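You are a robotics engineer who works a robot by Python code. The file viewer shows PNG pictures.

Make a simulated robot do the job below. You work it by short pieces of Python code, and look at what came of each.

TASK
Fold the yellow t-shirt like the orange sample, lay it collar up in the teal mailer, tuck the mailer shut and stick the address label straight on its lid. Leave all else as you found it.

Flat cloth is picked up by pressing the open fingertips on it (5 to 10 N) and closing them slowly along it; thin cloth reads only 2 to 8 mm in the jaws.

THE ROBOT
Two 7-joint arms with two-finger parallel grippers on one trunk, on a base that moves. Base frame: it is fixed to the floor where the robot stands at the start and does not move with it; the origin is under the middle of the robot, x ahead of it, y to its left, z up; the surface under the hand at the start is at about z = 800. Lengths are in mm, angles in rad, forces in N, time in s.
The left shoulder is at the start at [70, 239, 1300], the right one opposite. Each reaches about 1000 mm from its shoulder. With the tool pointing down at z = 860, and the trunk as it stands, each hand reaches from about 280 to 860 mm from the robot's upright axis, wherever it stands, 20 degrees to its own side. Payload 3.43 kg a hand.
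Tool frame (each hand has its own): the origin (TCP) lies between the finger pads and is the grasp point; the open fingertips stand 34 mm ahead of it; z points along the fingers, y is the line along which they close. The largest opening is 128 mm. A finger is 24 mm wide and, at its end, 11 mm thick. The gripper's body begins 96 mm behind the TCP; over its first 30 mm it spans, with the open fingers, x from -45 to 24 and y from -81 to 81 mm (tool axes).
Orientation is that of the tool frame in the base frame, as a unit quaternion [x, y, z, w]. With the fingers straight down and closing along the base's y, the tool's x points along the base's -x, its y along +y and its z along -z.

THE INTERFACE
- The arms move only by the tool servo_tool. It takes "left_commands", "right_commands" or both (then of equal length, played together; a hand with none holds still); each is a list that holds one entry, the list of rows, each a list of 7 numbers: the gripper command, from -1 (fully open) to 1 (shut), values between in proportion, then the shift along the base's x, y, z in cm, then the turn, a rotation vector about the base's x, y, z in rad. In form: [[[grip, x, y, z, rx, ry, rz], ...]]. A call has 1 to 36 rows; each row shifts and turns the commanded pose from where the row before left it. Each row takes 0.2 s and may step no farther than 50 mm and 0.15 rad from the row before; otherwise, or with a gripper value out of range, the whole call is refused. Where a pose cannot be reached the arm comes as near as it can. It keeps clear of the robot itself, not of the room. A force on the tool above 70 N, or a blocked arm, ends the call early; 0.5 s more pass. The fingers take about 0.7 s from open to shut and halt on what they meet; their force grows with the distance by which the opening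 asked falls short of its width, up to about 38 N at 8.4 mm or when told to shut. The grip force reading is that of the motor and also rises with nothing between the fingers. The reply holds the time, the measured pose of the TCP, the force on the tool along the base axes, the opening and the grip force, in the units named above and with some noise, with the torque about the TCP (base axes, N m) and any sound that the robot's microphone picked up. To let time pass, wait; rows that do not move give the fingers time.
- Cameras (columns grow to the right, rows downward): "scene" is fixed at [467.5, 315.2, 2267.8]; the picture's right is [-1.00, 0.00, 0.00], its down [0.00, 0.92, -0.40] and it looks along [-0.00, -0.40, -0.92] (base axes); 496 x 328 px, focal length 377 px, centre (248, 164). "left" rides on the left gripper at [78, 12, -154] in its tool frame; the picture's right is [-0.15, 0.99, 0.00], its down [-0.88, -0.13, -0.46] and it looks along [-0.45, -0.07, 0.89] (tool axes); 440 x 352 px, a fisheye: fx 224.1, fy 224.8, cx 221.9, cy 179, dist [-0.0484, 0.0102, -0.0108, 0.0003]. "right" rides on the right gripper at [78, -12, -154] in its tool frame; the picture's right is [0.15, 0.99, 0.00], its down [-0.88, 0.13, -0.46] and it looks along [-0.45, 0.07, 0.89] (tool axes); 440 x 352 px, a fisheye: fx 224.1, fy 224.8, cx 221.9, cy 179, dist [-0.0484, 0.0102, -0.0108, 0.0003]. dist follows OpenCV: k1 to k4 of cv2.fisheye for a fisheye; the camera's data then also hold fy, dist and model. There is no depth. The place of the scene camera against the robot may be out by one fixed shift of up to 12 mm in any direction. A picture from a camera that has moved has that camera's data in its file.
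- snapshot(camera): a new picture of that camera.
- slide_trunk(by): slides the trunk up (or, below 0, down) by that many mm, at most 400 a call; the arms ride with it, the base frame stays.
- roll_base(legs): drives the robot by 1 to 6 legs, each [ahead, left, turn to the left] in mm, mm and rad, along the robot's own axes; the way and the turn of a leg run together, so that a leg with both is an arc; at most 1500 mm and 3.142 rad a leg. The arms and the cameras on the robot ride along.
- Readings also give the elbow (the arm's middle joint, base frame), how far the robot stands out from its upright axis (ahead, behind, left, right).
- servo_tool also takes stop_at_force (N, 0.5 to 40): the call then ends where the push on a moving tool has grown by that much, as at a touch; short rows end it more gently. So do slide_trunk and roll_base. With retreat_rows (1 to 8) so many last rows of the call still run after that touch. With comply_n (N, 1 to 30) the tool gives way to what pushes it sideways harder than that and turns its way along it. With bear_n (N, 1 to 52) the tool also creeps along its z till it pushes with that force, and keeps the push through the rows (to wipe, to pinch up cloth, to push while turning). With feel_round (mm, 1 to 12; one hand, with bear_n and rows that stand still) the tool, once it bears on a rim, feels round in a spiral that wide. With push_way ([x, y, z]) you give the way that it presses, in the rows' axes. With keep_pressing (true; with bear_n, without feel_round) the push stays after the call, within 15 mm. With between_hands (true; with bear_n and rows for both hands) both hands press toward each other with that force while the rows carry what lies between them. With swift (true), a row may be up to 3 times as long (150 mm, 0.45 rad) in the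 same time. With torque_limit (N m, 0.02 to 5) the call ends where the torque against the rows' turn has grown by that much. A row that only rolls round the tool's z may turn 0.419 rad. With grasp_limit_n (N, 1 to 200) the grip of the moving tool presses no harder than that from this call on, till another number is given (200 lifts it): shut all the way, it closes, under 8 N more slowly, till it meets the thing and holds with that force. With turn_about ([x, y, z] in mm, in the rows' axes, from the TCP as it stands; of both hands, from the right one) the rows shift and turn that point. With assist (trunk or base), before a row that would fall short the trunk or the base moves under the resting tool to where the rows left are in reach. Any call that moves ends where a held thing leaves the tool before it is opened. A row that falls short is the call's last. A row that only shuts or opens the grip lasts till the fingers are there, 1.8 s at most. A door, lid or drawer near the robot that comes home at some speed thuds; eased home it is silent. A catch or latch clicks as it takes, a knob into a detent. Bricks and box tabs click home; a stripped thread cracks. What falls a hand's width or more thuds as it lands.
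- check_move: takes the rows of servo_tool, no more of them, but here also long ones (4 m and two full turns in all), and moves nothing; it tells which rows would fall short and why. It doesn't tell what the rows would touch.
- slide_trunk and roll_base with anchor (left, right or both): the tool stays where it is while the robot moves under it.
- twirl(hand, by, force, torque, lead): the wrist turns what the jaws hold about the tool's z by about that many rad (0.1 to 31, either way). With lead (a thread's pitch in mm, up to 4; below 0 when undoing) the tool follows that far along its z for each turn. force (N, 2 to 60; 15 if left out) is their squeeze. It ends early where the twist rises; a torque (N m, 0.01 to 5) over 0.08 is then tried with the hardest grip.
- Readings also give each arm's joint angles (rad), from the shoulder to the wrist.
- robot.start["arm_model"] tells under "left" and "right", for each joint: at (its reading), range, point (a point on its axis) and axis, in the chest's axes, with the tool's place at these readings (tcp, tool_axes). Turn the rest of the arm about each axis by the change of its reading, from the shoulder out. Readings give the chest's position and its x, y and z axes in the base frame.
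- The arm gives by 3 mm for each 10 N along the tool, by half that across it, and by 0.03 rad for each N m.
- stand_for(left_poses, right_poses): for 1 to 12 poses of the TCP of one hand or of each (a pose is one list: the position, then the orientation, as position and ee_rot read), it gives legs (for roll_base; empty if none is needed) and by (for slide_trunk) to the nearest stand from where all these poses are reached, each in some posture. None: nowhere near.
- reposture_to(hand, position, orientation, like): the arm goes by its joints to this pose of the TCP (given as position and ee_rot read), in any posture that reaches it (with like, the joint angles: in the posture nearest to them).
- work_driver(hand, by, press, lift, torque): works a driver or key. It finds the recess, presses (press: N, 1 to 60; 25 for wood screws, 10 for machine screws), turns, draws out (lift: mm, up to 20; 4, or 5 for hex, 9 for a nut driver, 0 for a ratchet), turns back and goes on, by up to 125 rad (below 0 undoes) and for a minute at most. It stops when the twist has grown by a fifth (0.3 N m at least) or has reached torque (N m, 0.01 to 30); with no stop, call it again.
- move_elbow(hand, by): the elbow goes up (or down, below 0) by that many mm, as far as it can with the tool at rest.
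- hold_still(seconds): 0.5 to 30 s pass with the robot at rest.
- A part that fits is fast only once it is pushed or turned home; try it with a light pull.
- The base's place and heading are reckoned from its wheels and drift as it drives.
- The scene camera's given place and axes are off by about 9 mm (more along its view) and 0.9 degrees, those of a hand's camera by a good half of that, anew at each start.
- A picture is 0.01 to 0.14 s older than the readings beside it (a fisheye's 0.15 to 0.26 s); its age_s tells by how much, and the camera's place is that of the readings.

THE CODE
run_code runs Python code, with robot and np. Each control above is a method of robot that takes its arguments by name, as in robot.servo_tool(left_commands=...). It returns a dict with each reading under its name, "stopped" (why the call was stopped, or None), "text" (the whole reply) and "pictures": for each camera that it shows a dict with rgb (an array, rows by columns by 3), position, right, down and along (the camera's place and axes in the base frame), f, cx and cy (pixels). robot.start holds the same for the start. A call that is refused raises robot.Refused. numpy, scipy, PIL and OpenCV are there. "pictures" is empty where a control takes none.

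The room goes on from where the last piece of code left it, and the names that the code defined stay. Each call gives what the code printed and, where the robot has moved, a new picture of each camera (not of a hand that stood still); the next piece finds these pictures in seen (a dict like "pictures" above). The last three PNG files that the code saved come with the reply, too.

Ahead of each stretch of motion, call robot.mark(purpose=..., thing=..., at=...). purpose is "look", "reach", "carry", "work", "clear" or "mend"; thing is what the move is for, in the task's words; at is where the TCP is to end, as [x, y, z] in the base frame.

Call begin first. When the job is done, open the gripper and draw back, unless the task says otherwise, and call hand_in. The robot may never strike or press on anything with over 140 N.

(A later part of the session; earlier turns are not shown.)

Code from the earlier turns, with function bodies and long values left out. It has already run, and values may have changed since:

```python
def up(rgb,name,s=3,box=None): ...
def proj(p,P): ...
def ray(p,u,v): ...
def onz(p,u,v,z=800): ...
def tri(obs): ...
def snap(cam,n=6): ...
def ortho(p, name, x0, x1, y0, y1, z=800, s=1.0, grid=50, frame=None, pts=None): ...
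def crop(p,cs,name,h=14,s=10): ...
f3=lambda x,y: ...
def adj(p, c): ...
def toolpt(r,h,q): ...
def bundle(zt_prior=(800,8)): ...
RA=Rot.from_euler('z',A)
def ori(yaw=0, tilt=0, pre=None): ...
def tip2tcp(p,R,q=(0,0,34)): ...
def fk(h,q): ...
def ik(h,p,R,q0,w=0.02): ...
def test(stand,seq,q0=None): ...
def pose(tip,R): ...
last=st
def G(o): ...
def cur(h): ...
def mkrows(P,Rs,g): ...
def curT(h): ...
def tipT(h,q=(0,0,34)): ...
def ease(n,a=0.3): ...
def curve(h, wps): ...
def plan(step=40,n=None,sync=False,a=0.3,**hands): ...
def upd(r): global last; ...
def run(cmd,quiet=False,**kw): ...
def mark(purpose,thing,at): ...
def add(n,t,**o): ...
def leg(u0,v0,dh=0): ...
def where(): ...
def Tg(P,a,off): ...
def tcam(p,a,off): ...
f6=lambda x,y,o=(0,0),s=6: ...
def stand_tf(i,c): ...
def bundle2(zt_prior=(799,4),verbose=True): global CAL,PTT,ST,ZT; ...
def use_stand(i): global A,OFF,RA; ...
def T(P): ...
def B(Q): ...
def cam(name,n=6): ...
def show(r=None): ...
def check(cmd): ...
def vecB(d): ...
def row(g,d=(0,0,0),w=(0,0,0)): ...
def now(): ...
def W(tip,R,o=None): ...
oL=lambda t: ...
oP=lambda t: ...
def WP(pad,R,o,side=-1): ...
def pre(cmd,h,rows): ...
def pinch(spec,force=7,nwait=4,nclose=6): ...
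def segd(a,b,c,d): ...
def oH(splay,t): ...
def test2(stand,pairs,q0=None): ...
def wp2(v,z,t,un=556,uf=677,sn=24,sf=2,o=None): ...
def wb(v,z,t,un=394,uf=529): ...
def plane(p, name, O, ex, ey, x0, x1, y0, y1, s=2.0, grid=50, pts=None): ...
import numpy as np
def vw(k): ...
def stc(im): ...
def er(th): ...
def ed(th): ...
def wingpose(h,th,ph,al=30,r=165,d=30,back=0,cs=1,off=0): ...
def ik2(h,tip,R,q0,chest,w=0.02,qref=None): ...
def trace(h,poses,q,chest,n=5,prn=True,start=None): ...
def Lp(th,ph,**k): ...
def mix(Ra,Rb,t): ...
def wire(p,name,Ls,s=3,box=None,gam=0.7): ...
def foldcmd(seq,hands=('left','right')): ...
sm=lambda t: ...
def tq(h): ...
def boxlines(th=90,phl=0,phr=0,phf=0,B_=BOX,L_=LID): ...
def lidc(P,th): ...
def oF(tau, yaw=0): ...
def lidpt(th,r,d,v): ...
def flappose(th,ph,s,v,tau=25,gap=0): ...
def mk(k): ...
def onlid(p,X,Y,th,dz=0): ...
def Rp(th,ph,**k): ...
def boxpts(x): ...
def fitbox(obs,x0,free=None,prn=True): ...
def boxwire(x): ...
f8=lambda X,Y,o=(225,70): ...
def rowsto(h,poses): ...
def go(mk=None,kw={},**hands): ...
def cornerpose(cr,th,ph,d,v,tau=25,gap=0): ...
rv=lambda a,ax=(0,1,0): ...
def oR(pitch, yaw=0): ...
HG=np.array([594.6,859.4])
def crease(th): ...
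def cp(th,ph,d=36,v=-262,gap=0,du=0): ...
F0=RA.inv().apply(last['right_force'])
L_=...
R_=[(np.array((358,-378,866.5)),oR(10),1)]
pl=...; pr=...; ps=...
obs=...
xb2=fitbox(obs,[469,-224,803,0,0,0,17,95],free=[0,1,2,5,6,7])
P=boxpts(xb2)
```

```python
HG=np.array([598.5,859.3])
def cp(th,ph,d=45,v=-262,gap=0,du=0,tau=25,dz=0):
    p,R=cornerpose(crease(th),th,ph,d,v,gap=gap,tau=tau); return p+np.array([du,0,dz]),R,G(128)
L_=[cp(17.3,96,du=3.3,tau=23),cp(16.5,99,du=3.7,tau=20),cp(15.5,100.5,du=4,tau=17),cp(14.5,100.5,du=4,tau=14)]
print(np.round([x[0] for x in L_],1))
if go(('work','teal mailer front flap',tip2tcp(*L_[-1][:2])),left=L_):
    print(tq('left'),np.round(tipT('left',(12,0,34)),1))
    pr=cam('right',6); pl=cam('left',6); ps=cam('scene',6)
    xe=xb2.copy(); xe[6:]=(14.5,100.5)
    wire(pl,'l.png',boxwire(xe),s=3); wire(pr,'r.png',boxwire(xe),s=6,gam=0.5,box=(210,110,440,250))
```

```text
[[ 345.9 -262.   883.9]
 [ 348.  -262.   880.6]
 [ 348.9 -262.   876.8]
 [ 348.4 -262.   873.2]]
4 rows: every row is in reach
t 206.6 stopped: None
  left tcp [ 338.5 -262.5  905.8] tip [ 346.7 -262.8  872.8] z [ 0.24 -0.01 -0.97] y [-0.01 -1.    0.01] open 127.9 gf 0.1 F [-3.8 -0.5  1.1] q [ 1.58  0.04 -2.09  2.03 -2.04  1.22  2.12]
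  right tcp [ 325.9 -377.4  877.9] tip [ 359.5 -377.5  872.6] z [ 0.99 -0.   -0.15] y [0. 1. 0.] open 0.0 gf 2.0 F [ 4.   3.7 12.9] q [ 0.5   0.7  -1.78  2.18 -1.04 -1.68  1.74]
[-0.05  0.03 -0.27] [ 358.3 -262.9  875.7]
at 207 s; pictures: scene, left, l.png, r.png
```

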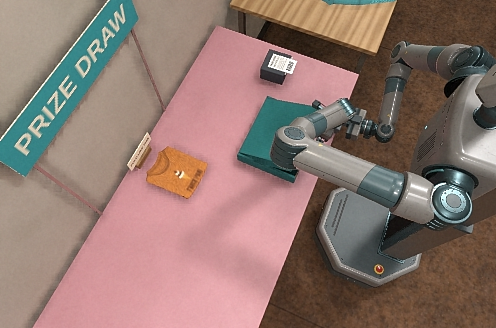

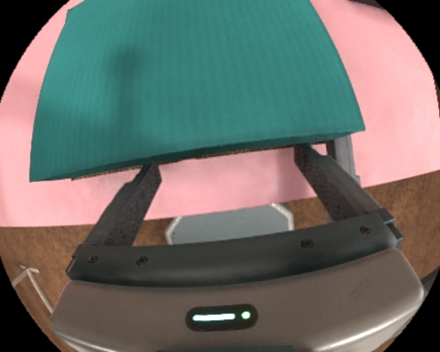

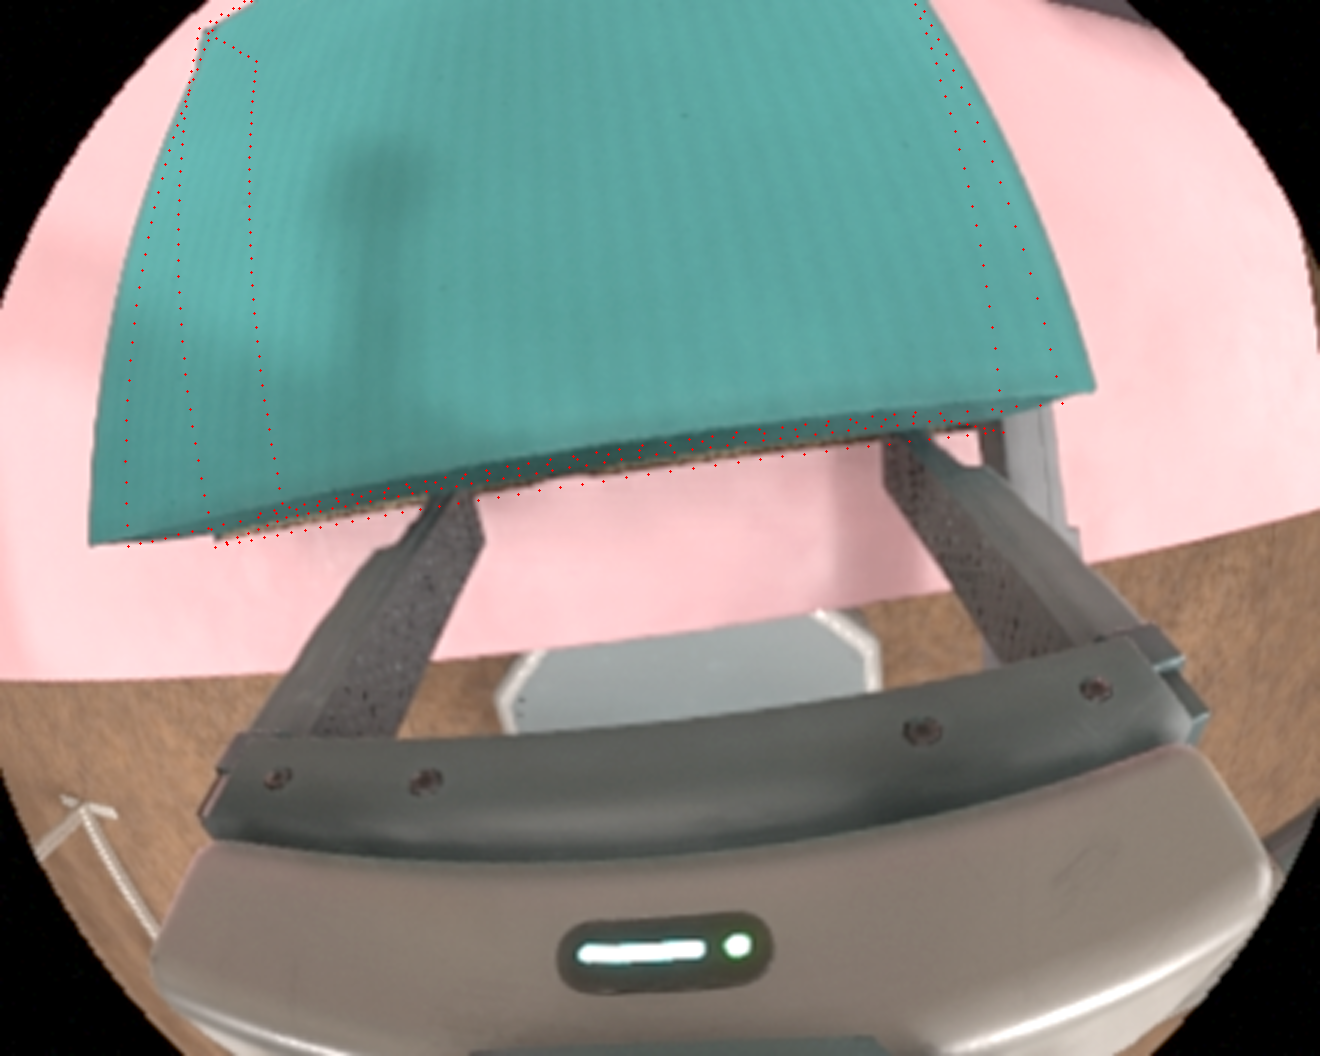

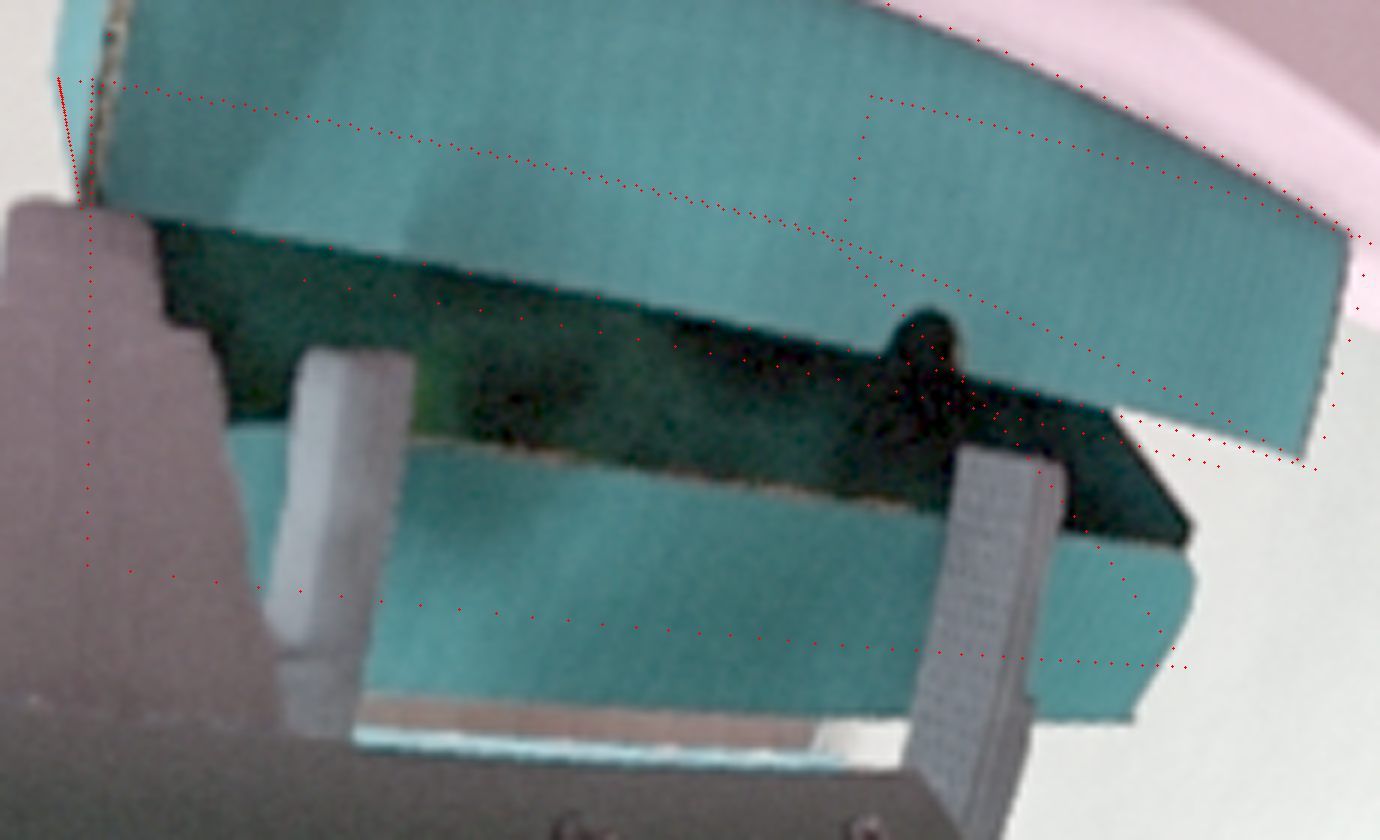

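```python
def lc(u,z,tau,v=-262):
    R=oF(tau); return np.array([u,v,z])-12*R.as_matrix()[:,0],R,G(128)
FL0=RA.inv().apply(last['left_force'])
L_=[lc(358.5,870,11),lc(357.5,864,8),lc(357,860,6),lc(357,857.5,6),lc(357,856,6)]
if go(('mend','teal mailer front flap',tip2tcp(*L_[-1][:2])),left=L_):
    print('dF left',np.round(RA.inv().apply(last['left_force'])-FL0,1),tq('left'),np.round(tipT('left',(12,0,34)),1))
    pr=cam('right',6); pl=cam('left',6); ps=cam('scene',6)
    xe=xb2.copy(); xe[6:]=(19,93)
    wire(pl,'l.png',boxwire(xe),s=3); wire(pr,'r.png',boxwire(xe),s=6,gam=0.5,box=(210,70,440,250))
```

```text
5 rows: every row is in reach
t 207.7 stopped: None
  left tcp [ 340.2 -262.5  892.1] tip [ 343.9 -262.7  858.3] z [ 0.11 -0.01 -0.99] y [-0.01 -1.    0.01] open 127.9 gf 0.0 F [-4.8 -0.6  6.8] q [ 1.55  0.07 -2.07  1.93 -1.9   1.15  1.95]
  right tcp [ 325.9 -377.4  878. ] tip [ 359.5 -377.5  872.7] z [ 0.99 -0.   -0.15] y [0. 1. 0.] open 0.0 gf 1.4 F [ 5.2  4.  11.9] q [ 0.5   0.7  -1.78  2.18 -1.04 -1.68  1.74]
dF left [-1.  -0.   5.7] [ 0.24 -0.18 -0.26] [ 355.8 -262.8  859.6]
at 208 s; pictures: scene, left, l.png, r.png
```

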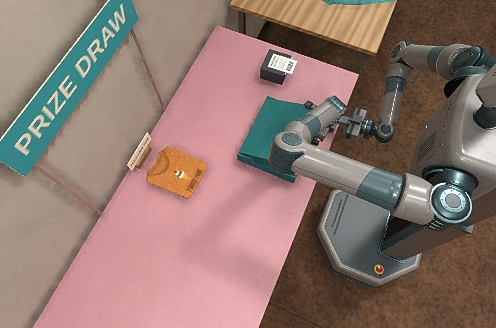

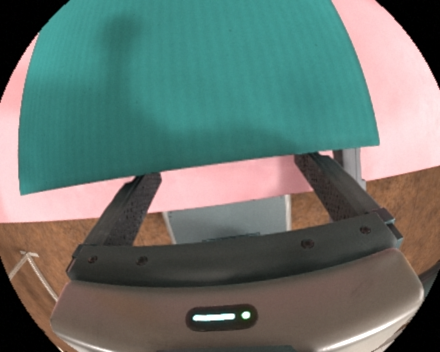

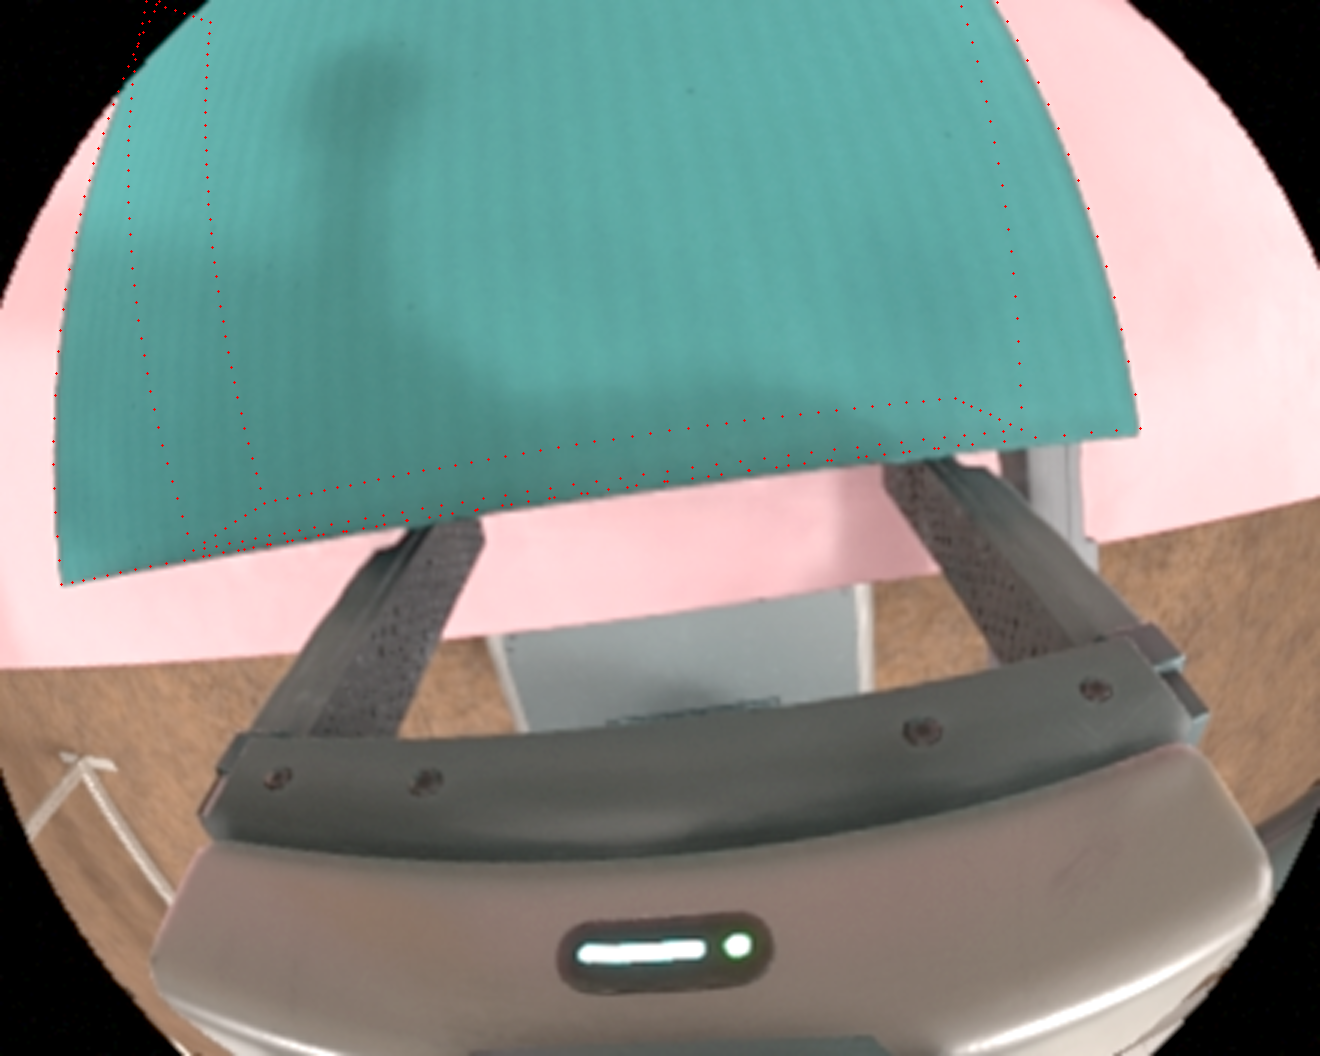

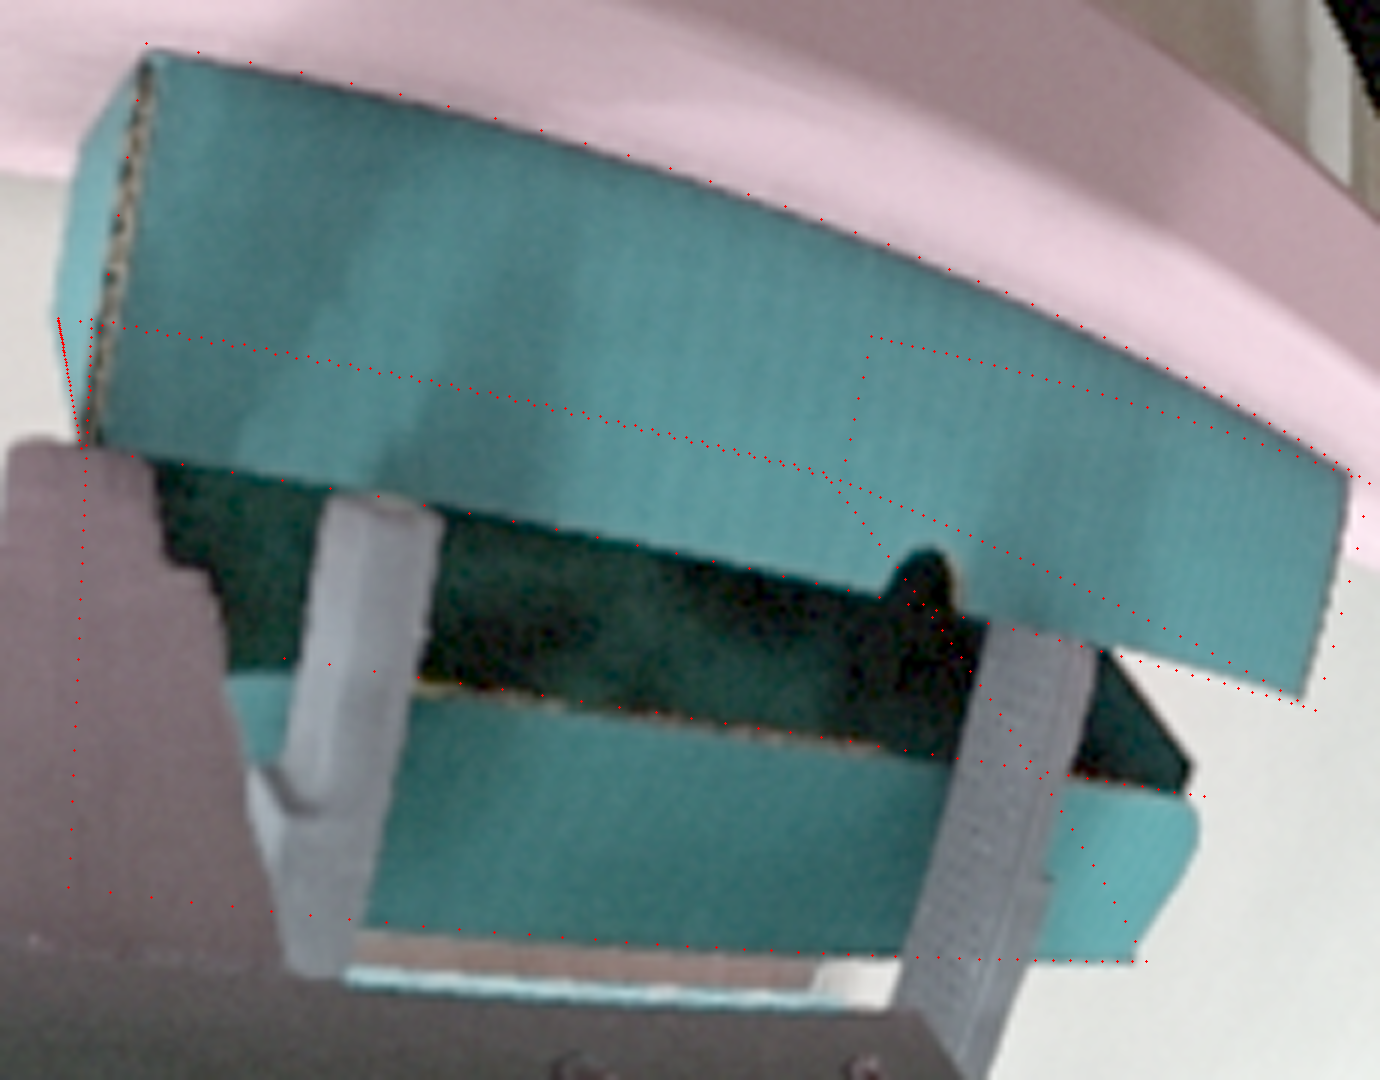

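```python
def lidtip(th,r=193,v=-350,gap=0,R=None):
    R=oR(25,45) if R is None else R
    return np.array([HG[0],v,HG[1]])+r*er(th)-(1.3+gap)*ed(th)-12*R.as_matrix()[:,0],R,1
way=[((358,-379,876),10,0),((358,-388,888),12,7),((362,-396,908),15,14.5),((371,-399,929),18,22),((385,-394,946),21,29.5),((401,-378,953),23,37),((415,-357,949),25,44)]
R_=[(np.array(p,float),oR(pt,yw),1) for p,pt,yw in way]+[lidtip(19,gap=6),lidtip(19,gap=2)]
L_=[lc(357,853.5,6)]
if go(('reach','teal mailer lid',tip2tcp(*R_[-1][:2])),left=L_,right=R_):
    FR0=RA.inv().apply(last['right_force'])
    R_=[lidtip(th) for th in (18,16.5,15,13.5,12,10.5,9,7.7)]
    if go(('work','teal mailer lid',tip2tcp(*R_[-1][:2])),kw=dict(stop_at_force=18),right=R_):
        print('dF right',np.round(RA.inv().apply(last['right_force'])-FR0,1))
    pr=cam('right',6); pl=cam('left',6); ps=cam('scene',6)
    xe=xb2.copy(); xe[6:]=(8.3,96)
    wire(pl,'l.png',boxwire(xe),s=3); wire(pr,'r.png',boxwire(xe),s=3,gam=0.6); wire(ps,'s.png',boxwire(xe),s=8,box=(225,70,355,190))
```

```text
9 rows: every row is in reach
t 209.9 stopped: None
  left tcp [ 340.5 -262.6  891.6] tip [ 344.2 -262.7  857.8] z [ 0.11 -0.   -0.99] y [-0.01 -1.    0.  ] open 127.7 gf 0.1 F [-4.9 -0.4 13.6] q [ 1.55  0.06 -2.07  1.93 -1.9   1.15  1.96]
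  right tcp [ 398.7 -368.3  952. ] tip [ 420.4 -346.6  937.6] z [ 0.64  0.64 -0.42] y [-0.71  0.71  0.  ] open 0.0 gf 1.9 F [0.6 3.1 4.2] q [ 1.13  1.08 -1.92  2.28 -0.46 -0.55  1.6 ]
8 rows: every row is in reach
t 212.0 stopped: None
  left tcp [ 340.3 -262.6  891.5] tip [ 343.8 -262.6  857.7] z [ 0.1  -0.   -0.99] y [-0.01 -1.   -0.  ] open 127.9 gf 0.0 F [-4.6  0.9 14.3] q [ 1.55  0.06 -2.07  1.93 -1.89  1.15  1.95]
  right tcp [ 389.8 -368.   914.9] tip [ 411.6 -346.2  900.6] z [ 0.64  0.64 -0.42] y [-0.71  0.71  0.  ] open 0.0 gf 1.3 F [-0.1  3.5  8.7] q [ 1.01  1.06 -1.88  2.22 -0.6  -0.54  1.67]
dF right [-0.6  0.4  4.5]
at 212 s; pictures: scene, right, l.png, r.png, s.png
```

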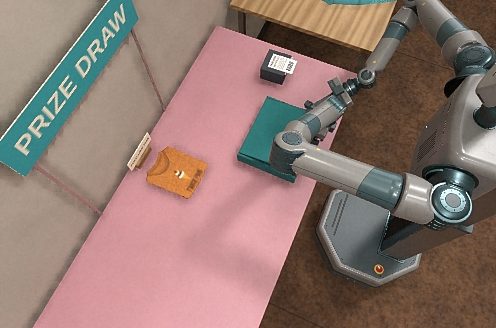

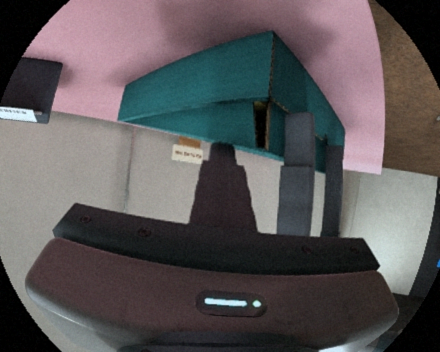

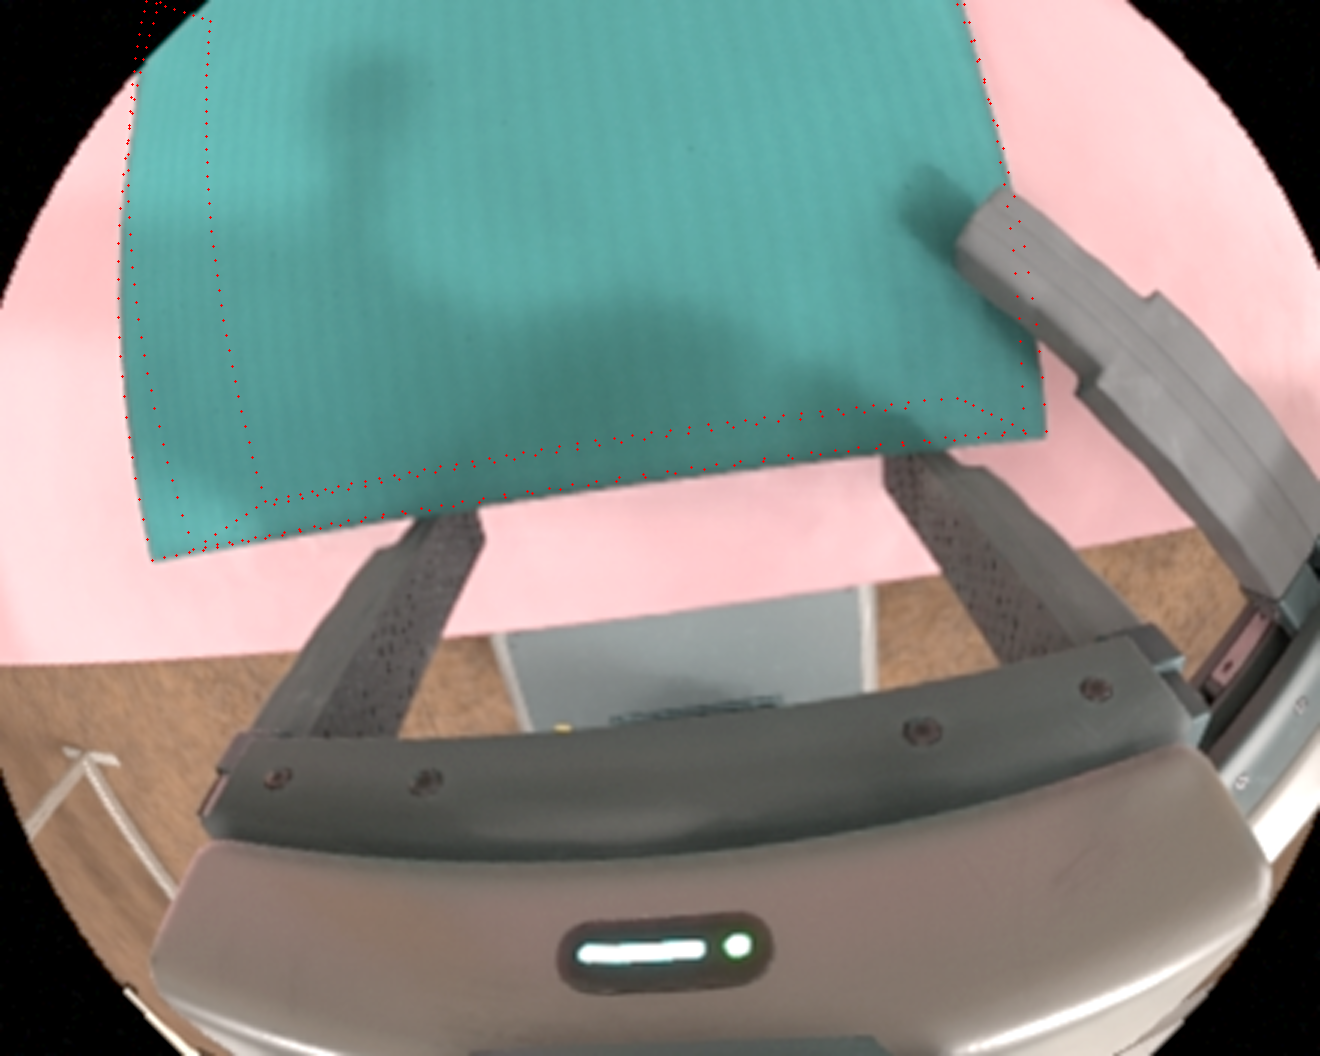

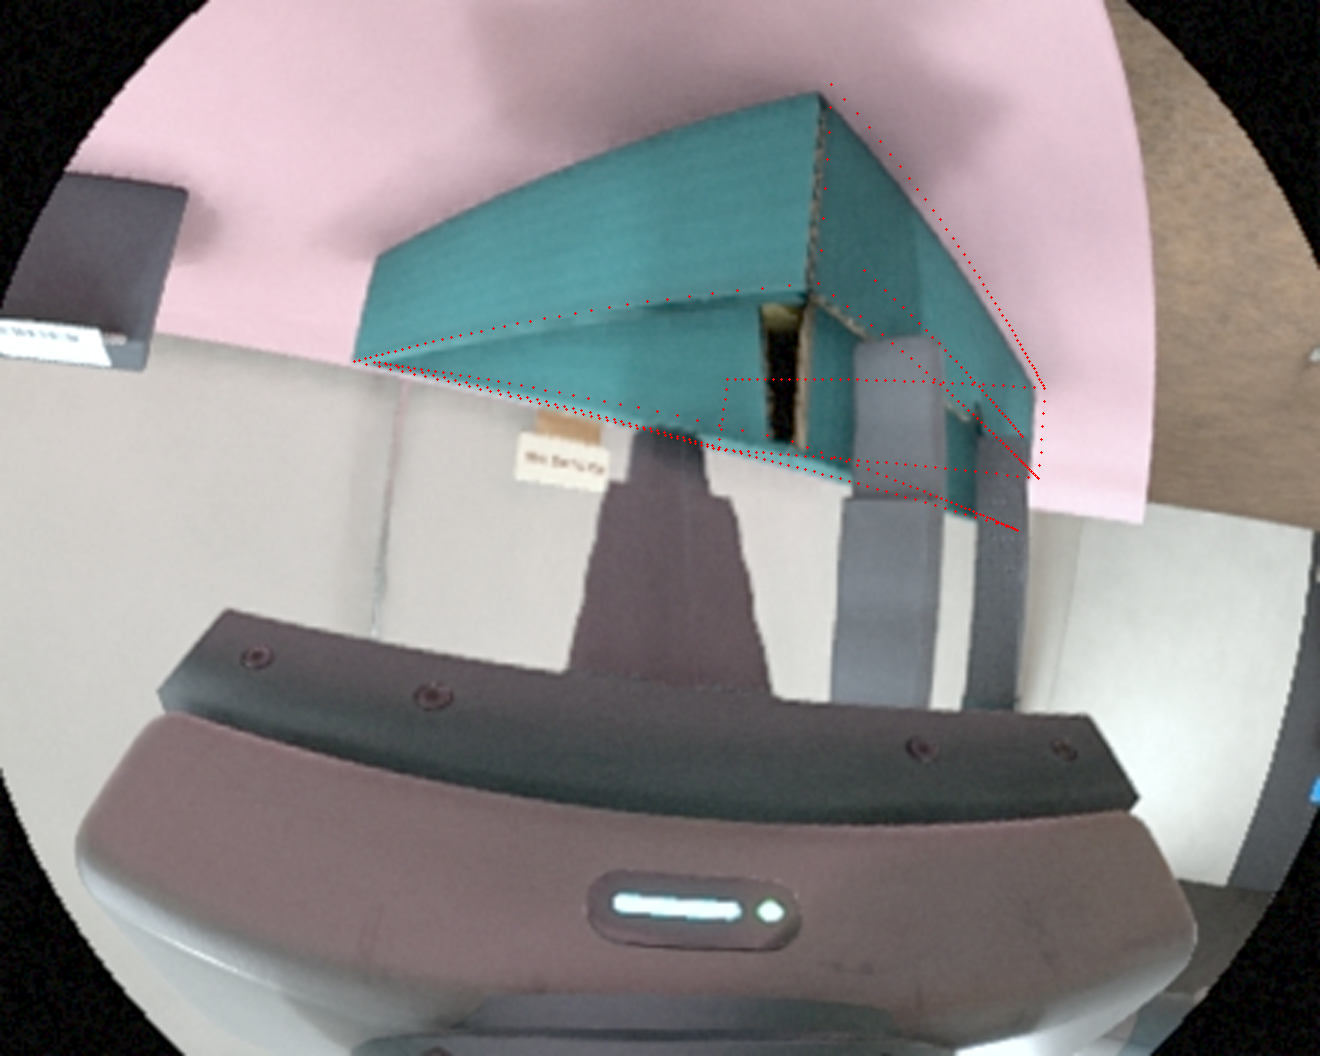

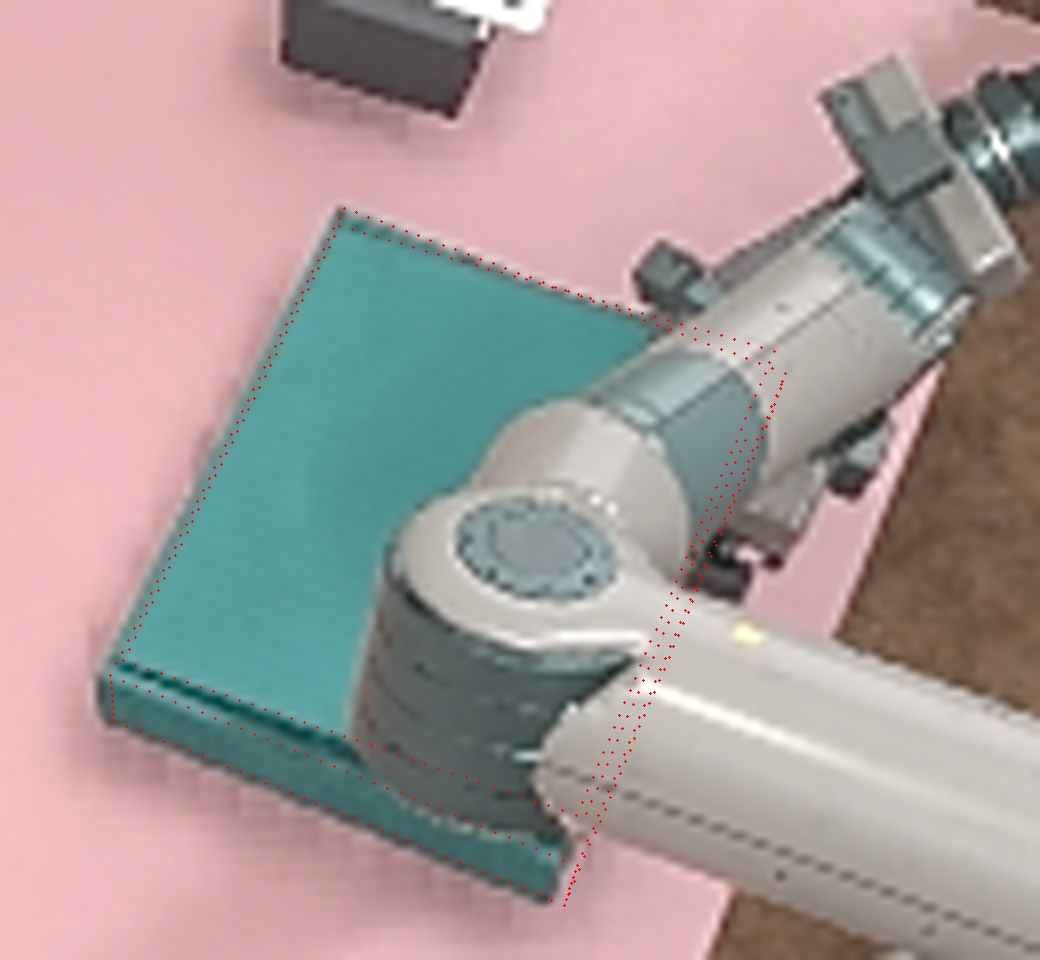

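```python
def lt(u,v,z,tau,o): return np.array([u,v,z],float),oF(tau),G(o)
L_=[lc(356,860,6),lc(352,868,7),lt(330,-262,888,9,128),lt(332,-258,918,11,110),lt(350,-250,950,13,90),lt(380,-240,972,14,70),lt(410,-232,982,15,55),lt(428,-227,985,15,50)]
if go(('clear','teal mailer',tip2tcp(*L_[-1][:2])),left=L_):
    FR0=RA.inv().apply(last['right_force'])
    R_=[lidtip(th) for th in (6.5,5,3.5,2,0.8,-0.2,-1,-1.8,-2.6)]
    if go(('work','teal mailer lid',tip2tcp(*lidtip(0)[:2])),kw=dict(stop_at_force=14),right=R_):
        print('dF right',np.round(RA.inv().apply(last['right_force'])-FR0,1),np.round(tipT('right',(12,0,34)),1))
    pr=cam('right',6); pl=cam('left',6); ps=cam('scene',6)
    xe=xb2.copy(); xe[6:]=(0,90)
    wire(pl,'l.png',boxwire(xe),s=3); wire(pr,'r.png',[],s=3,gam=0.6); wire(ps,'s.png',[],s=8,box=(225,70,355,190))
    print(last['text'][:300])
```

```text
8 rows: every row is in reach
t 214.3 stopped: None
  left tcp [ 419.3 -227.5 1018. ] tip [ 428.2 -227.7  985.2] z [ 0.26 -0.01 -0.97] y [ 0.   -1.    0.01] open 63.8 gf 0.1 F [-1.  -0.1 -0.4] q [ 1.79  0.19 -1.98  1.99 -1.8   1.2   1.85]
  right tcp [ 389.6 -368.3  912.8] tip [ 411.5 -346.6  898.4] z [ 0.64  0.64 -0.42] y [-0.7   0.71  0.  ] open 0.0 gf 1.6 F [0.2 3.6 5. ] q [ 1.01  1.06 -1.89  2.22 -0.6  -0.55  1.66]
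9 rows: every row is in reach
t 216.5 stopped: None
  left tcp [ 419.6 -227.5 1018.2] tip [ 428.3 -227.7  985.4] z [ 0.26 -0.   -0.97] y [-0. -1.  0.] open 49.8 gf 0.1 F [-0.2  0.  -0.9] q [ 1.78  0.19 -1.98  1.98 -1.8   1.2   1.84]
  right tcp [ 388.1 -367.5  882.4] tip [ 409.9 -345.6  868.3] z [ 0.64  0.64 -0.42] y [-0.71  0.71  0.  ] open 0.0 gf 0.9 F [-0.6  3.6 15.4] q [ 0.9   1.04 -1.83  2.14 -0.71 -0.52  1.72]
dF right [-0.9 -0.1 10.4] [ 406.4 -349.1  857.4]
time: 216.5
left_position: [279.6, -377.7, 1018.2]
left_ee_rot: [0.969, -0.212, 0.127, 0.03]
left_force: [-0.2, 0.1, -0.9]
left_wrist_torque: [-0.03, -0.03, -0.04]
left_opening: 49.8
left_finger_force: 0.1
left_joint angles: [1.785, 0.188, -1.983, 1.984, -1.798, 1.201, 1.84]
left_elbow: [366.0, -75.
at 217 s; pictures: scene, right, left, l.png, r.png, s.png
```

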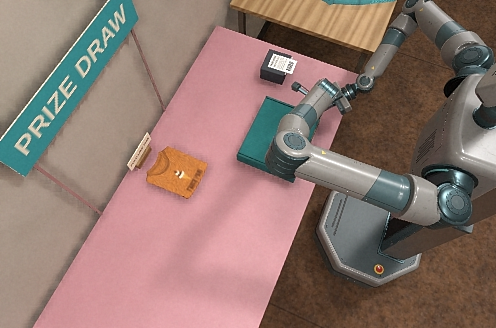

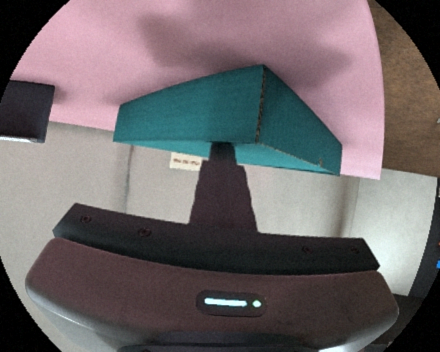

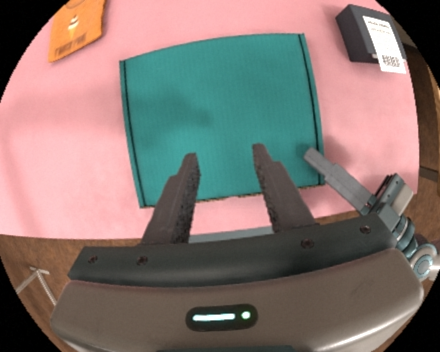

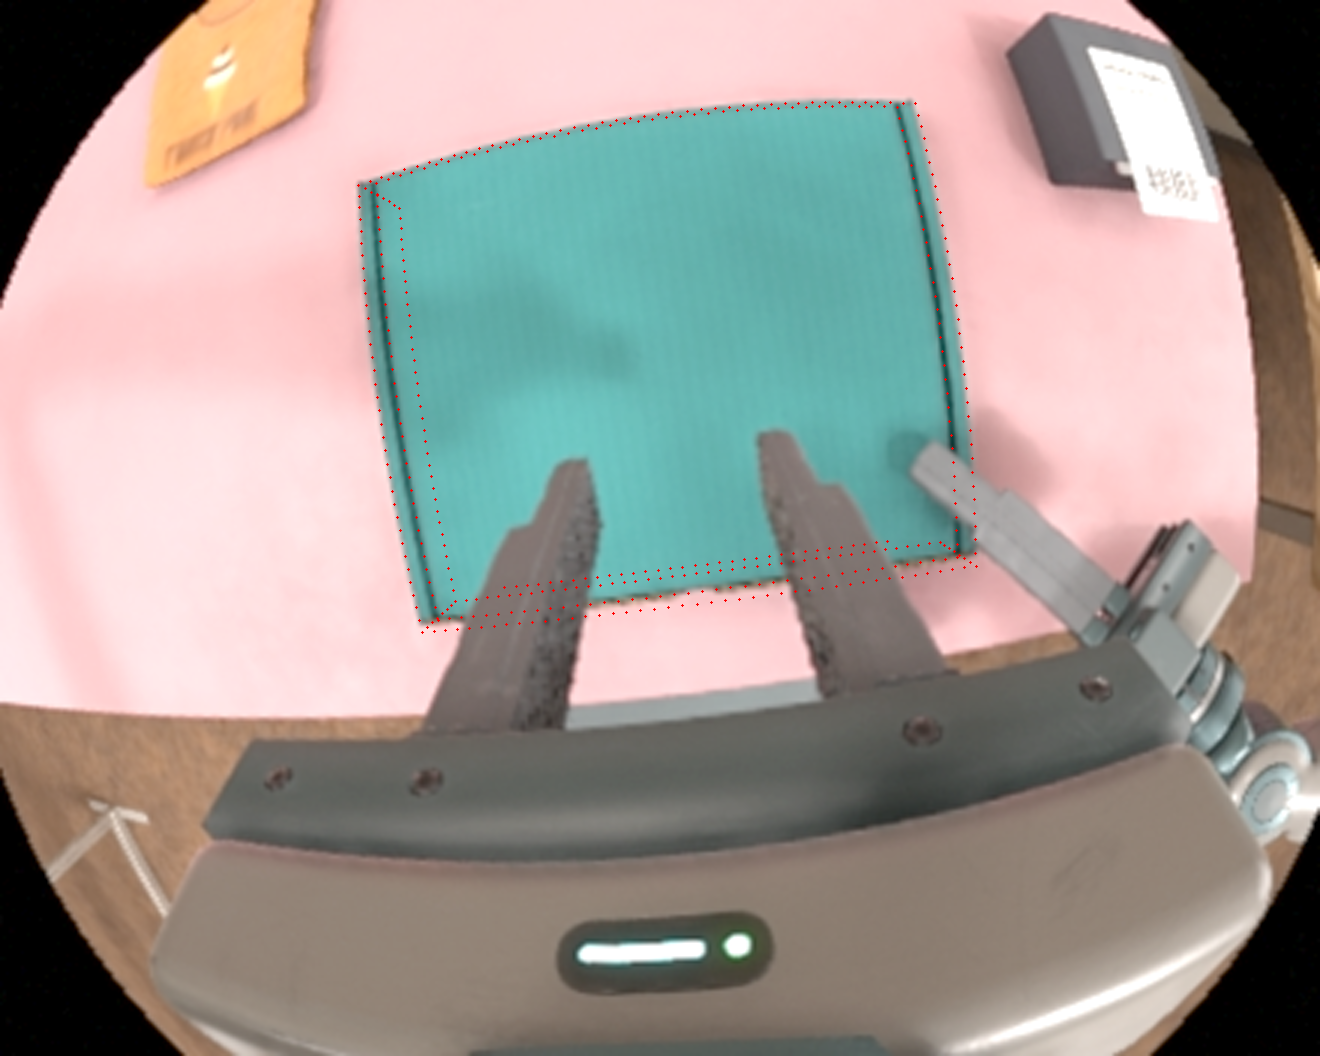

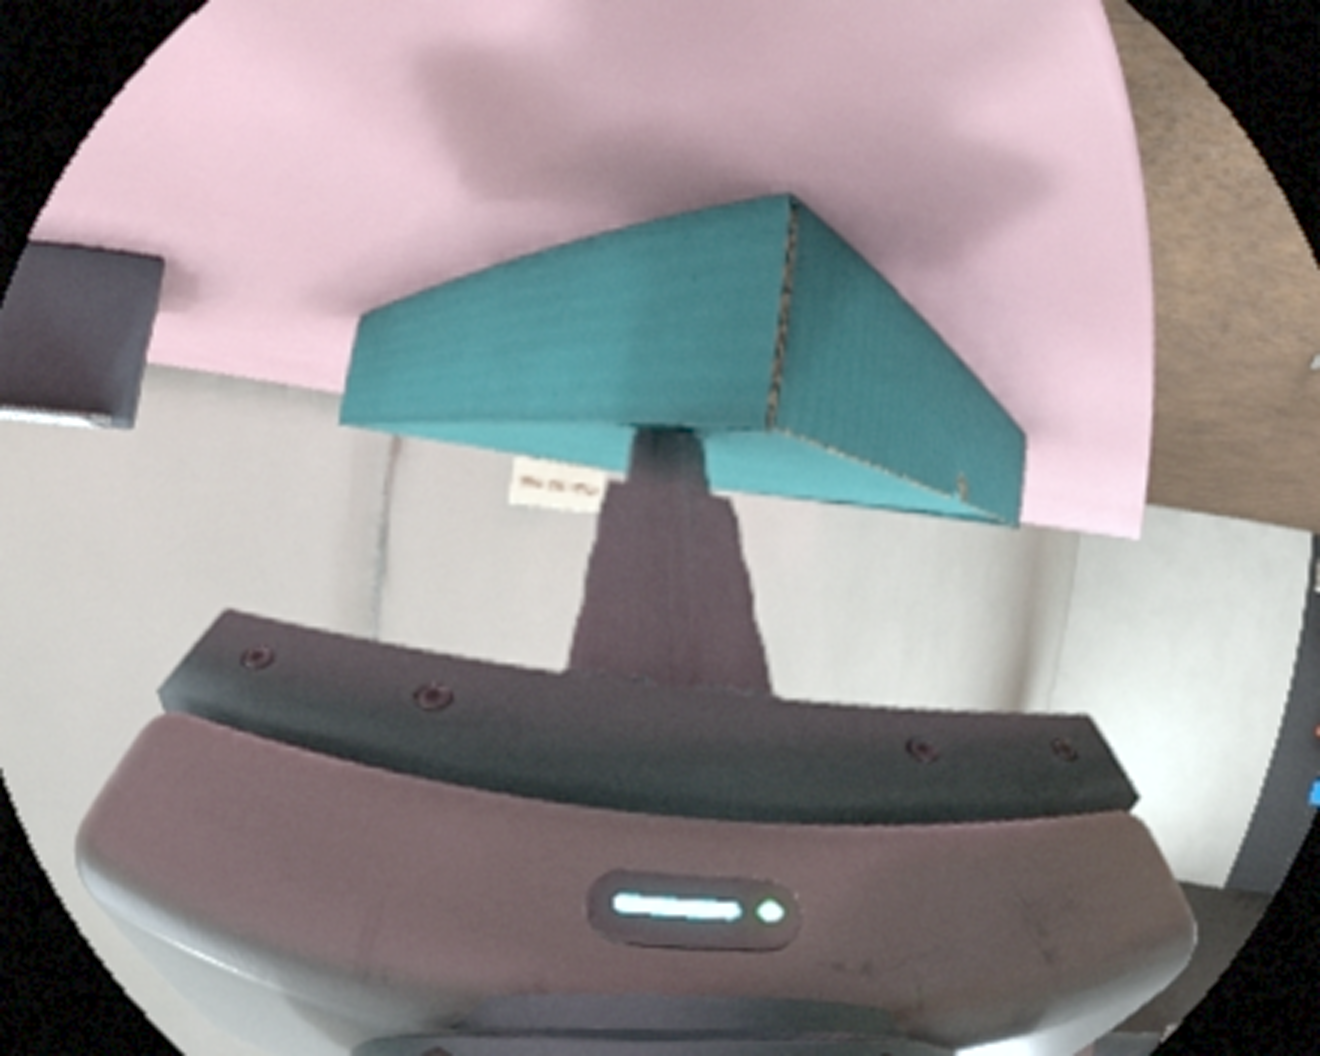

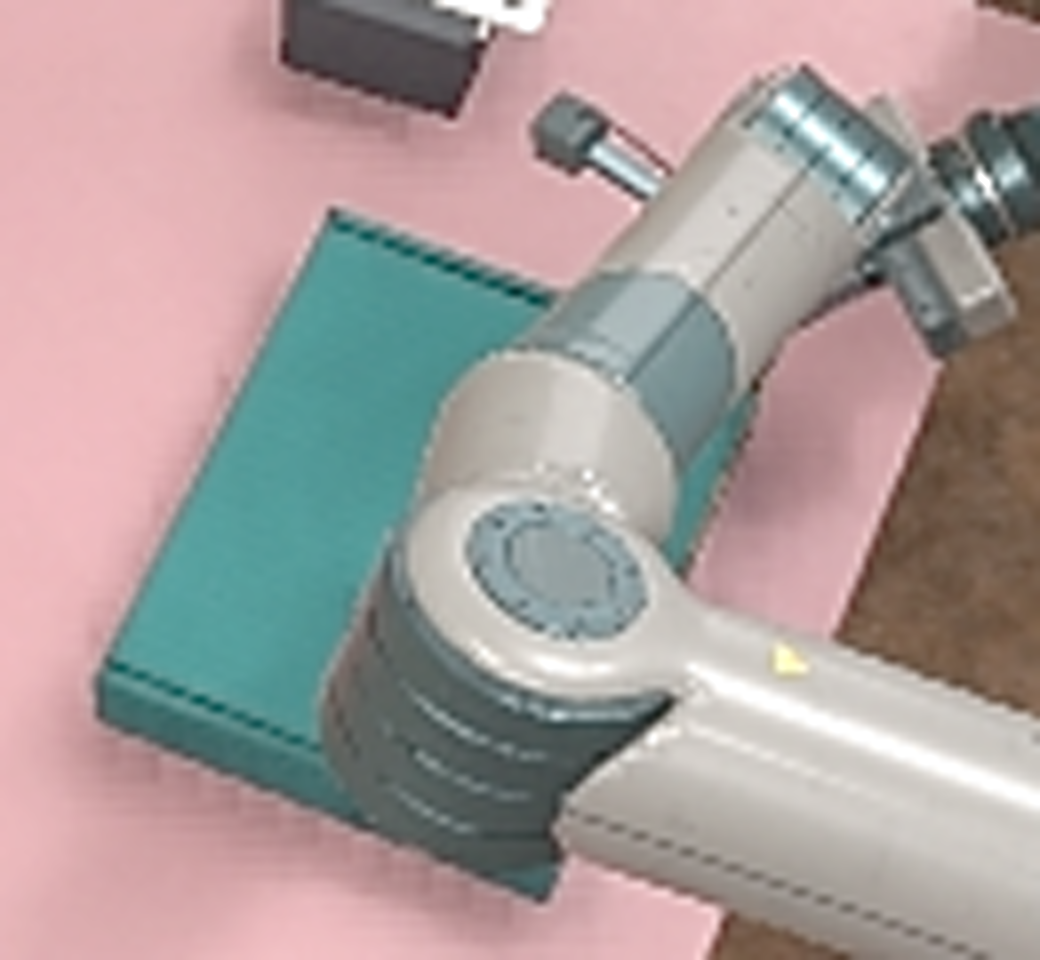

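```python
pl=cam('left',10); V7={'l':pl}
b=vw('R5')
ortho(pl,'o1.png',510,720,-660,-450,z=872,s=4,grid=25)
ortho(b,'o2.png',510,720,-660,-450,z=872,s=4,grid=25)
up(pl['rgb'],'l.png',10,box=(325,0,425,90))
```

```text
at 217 s; pictures: o1.png, o2.png, l.png
```

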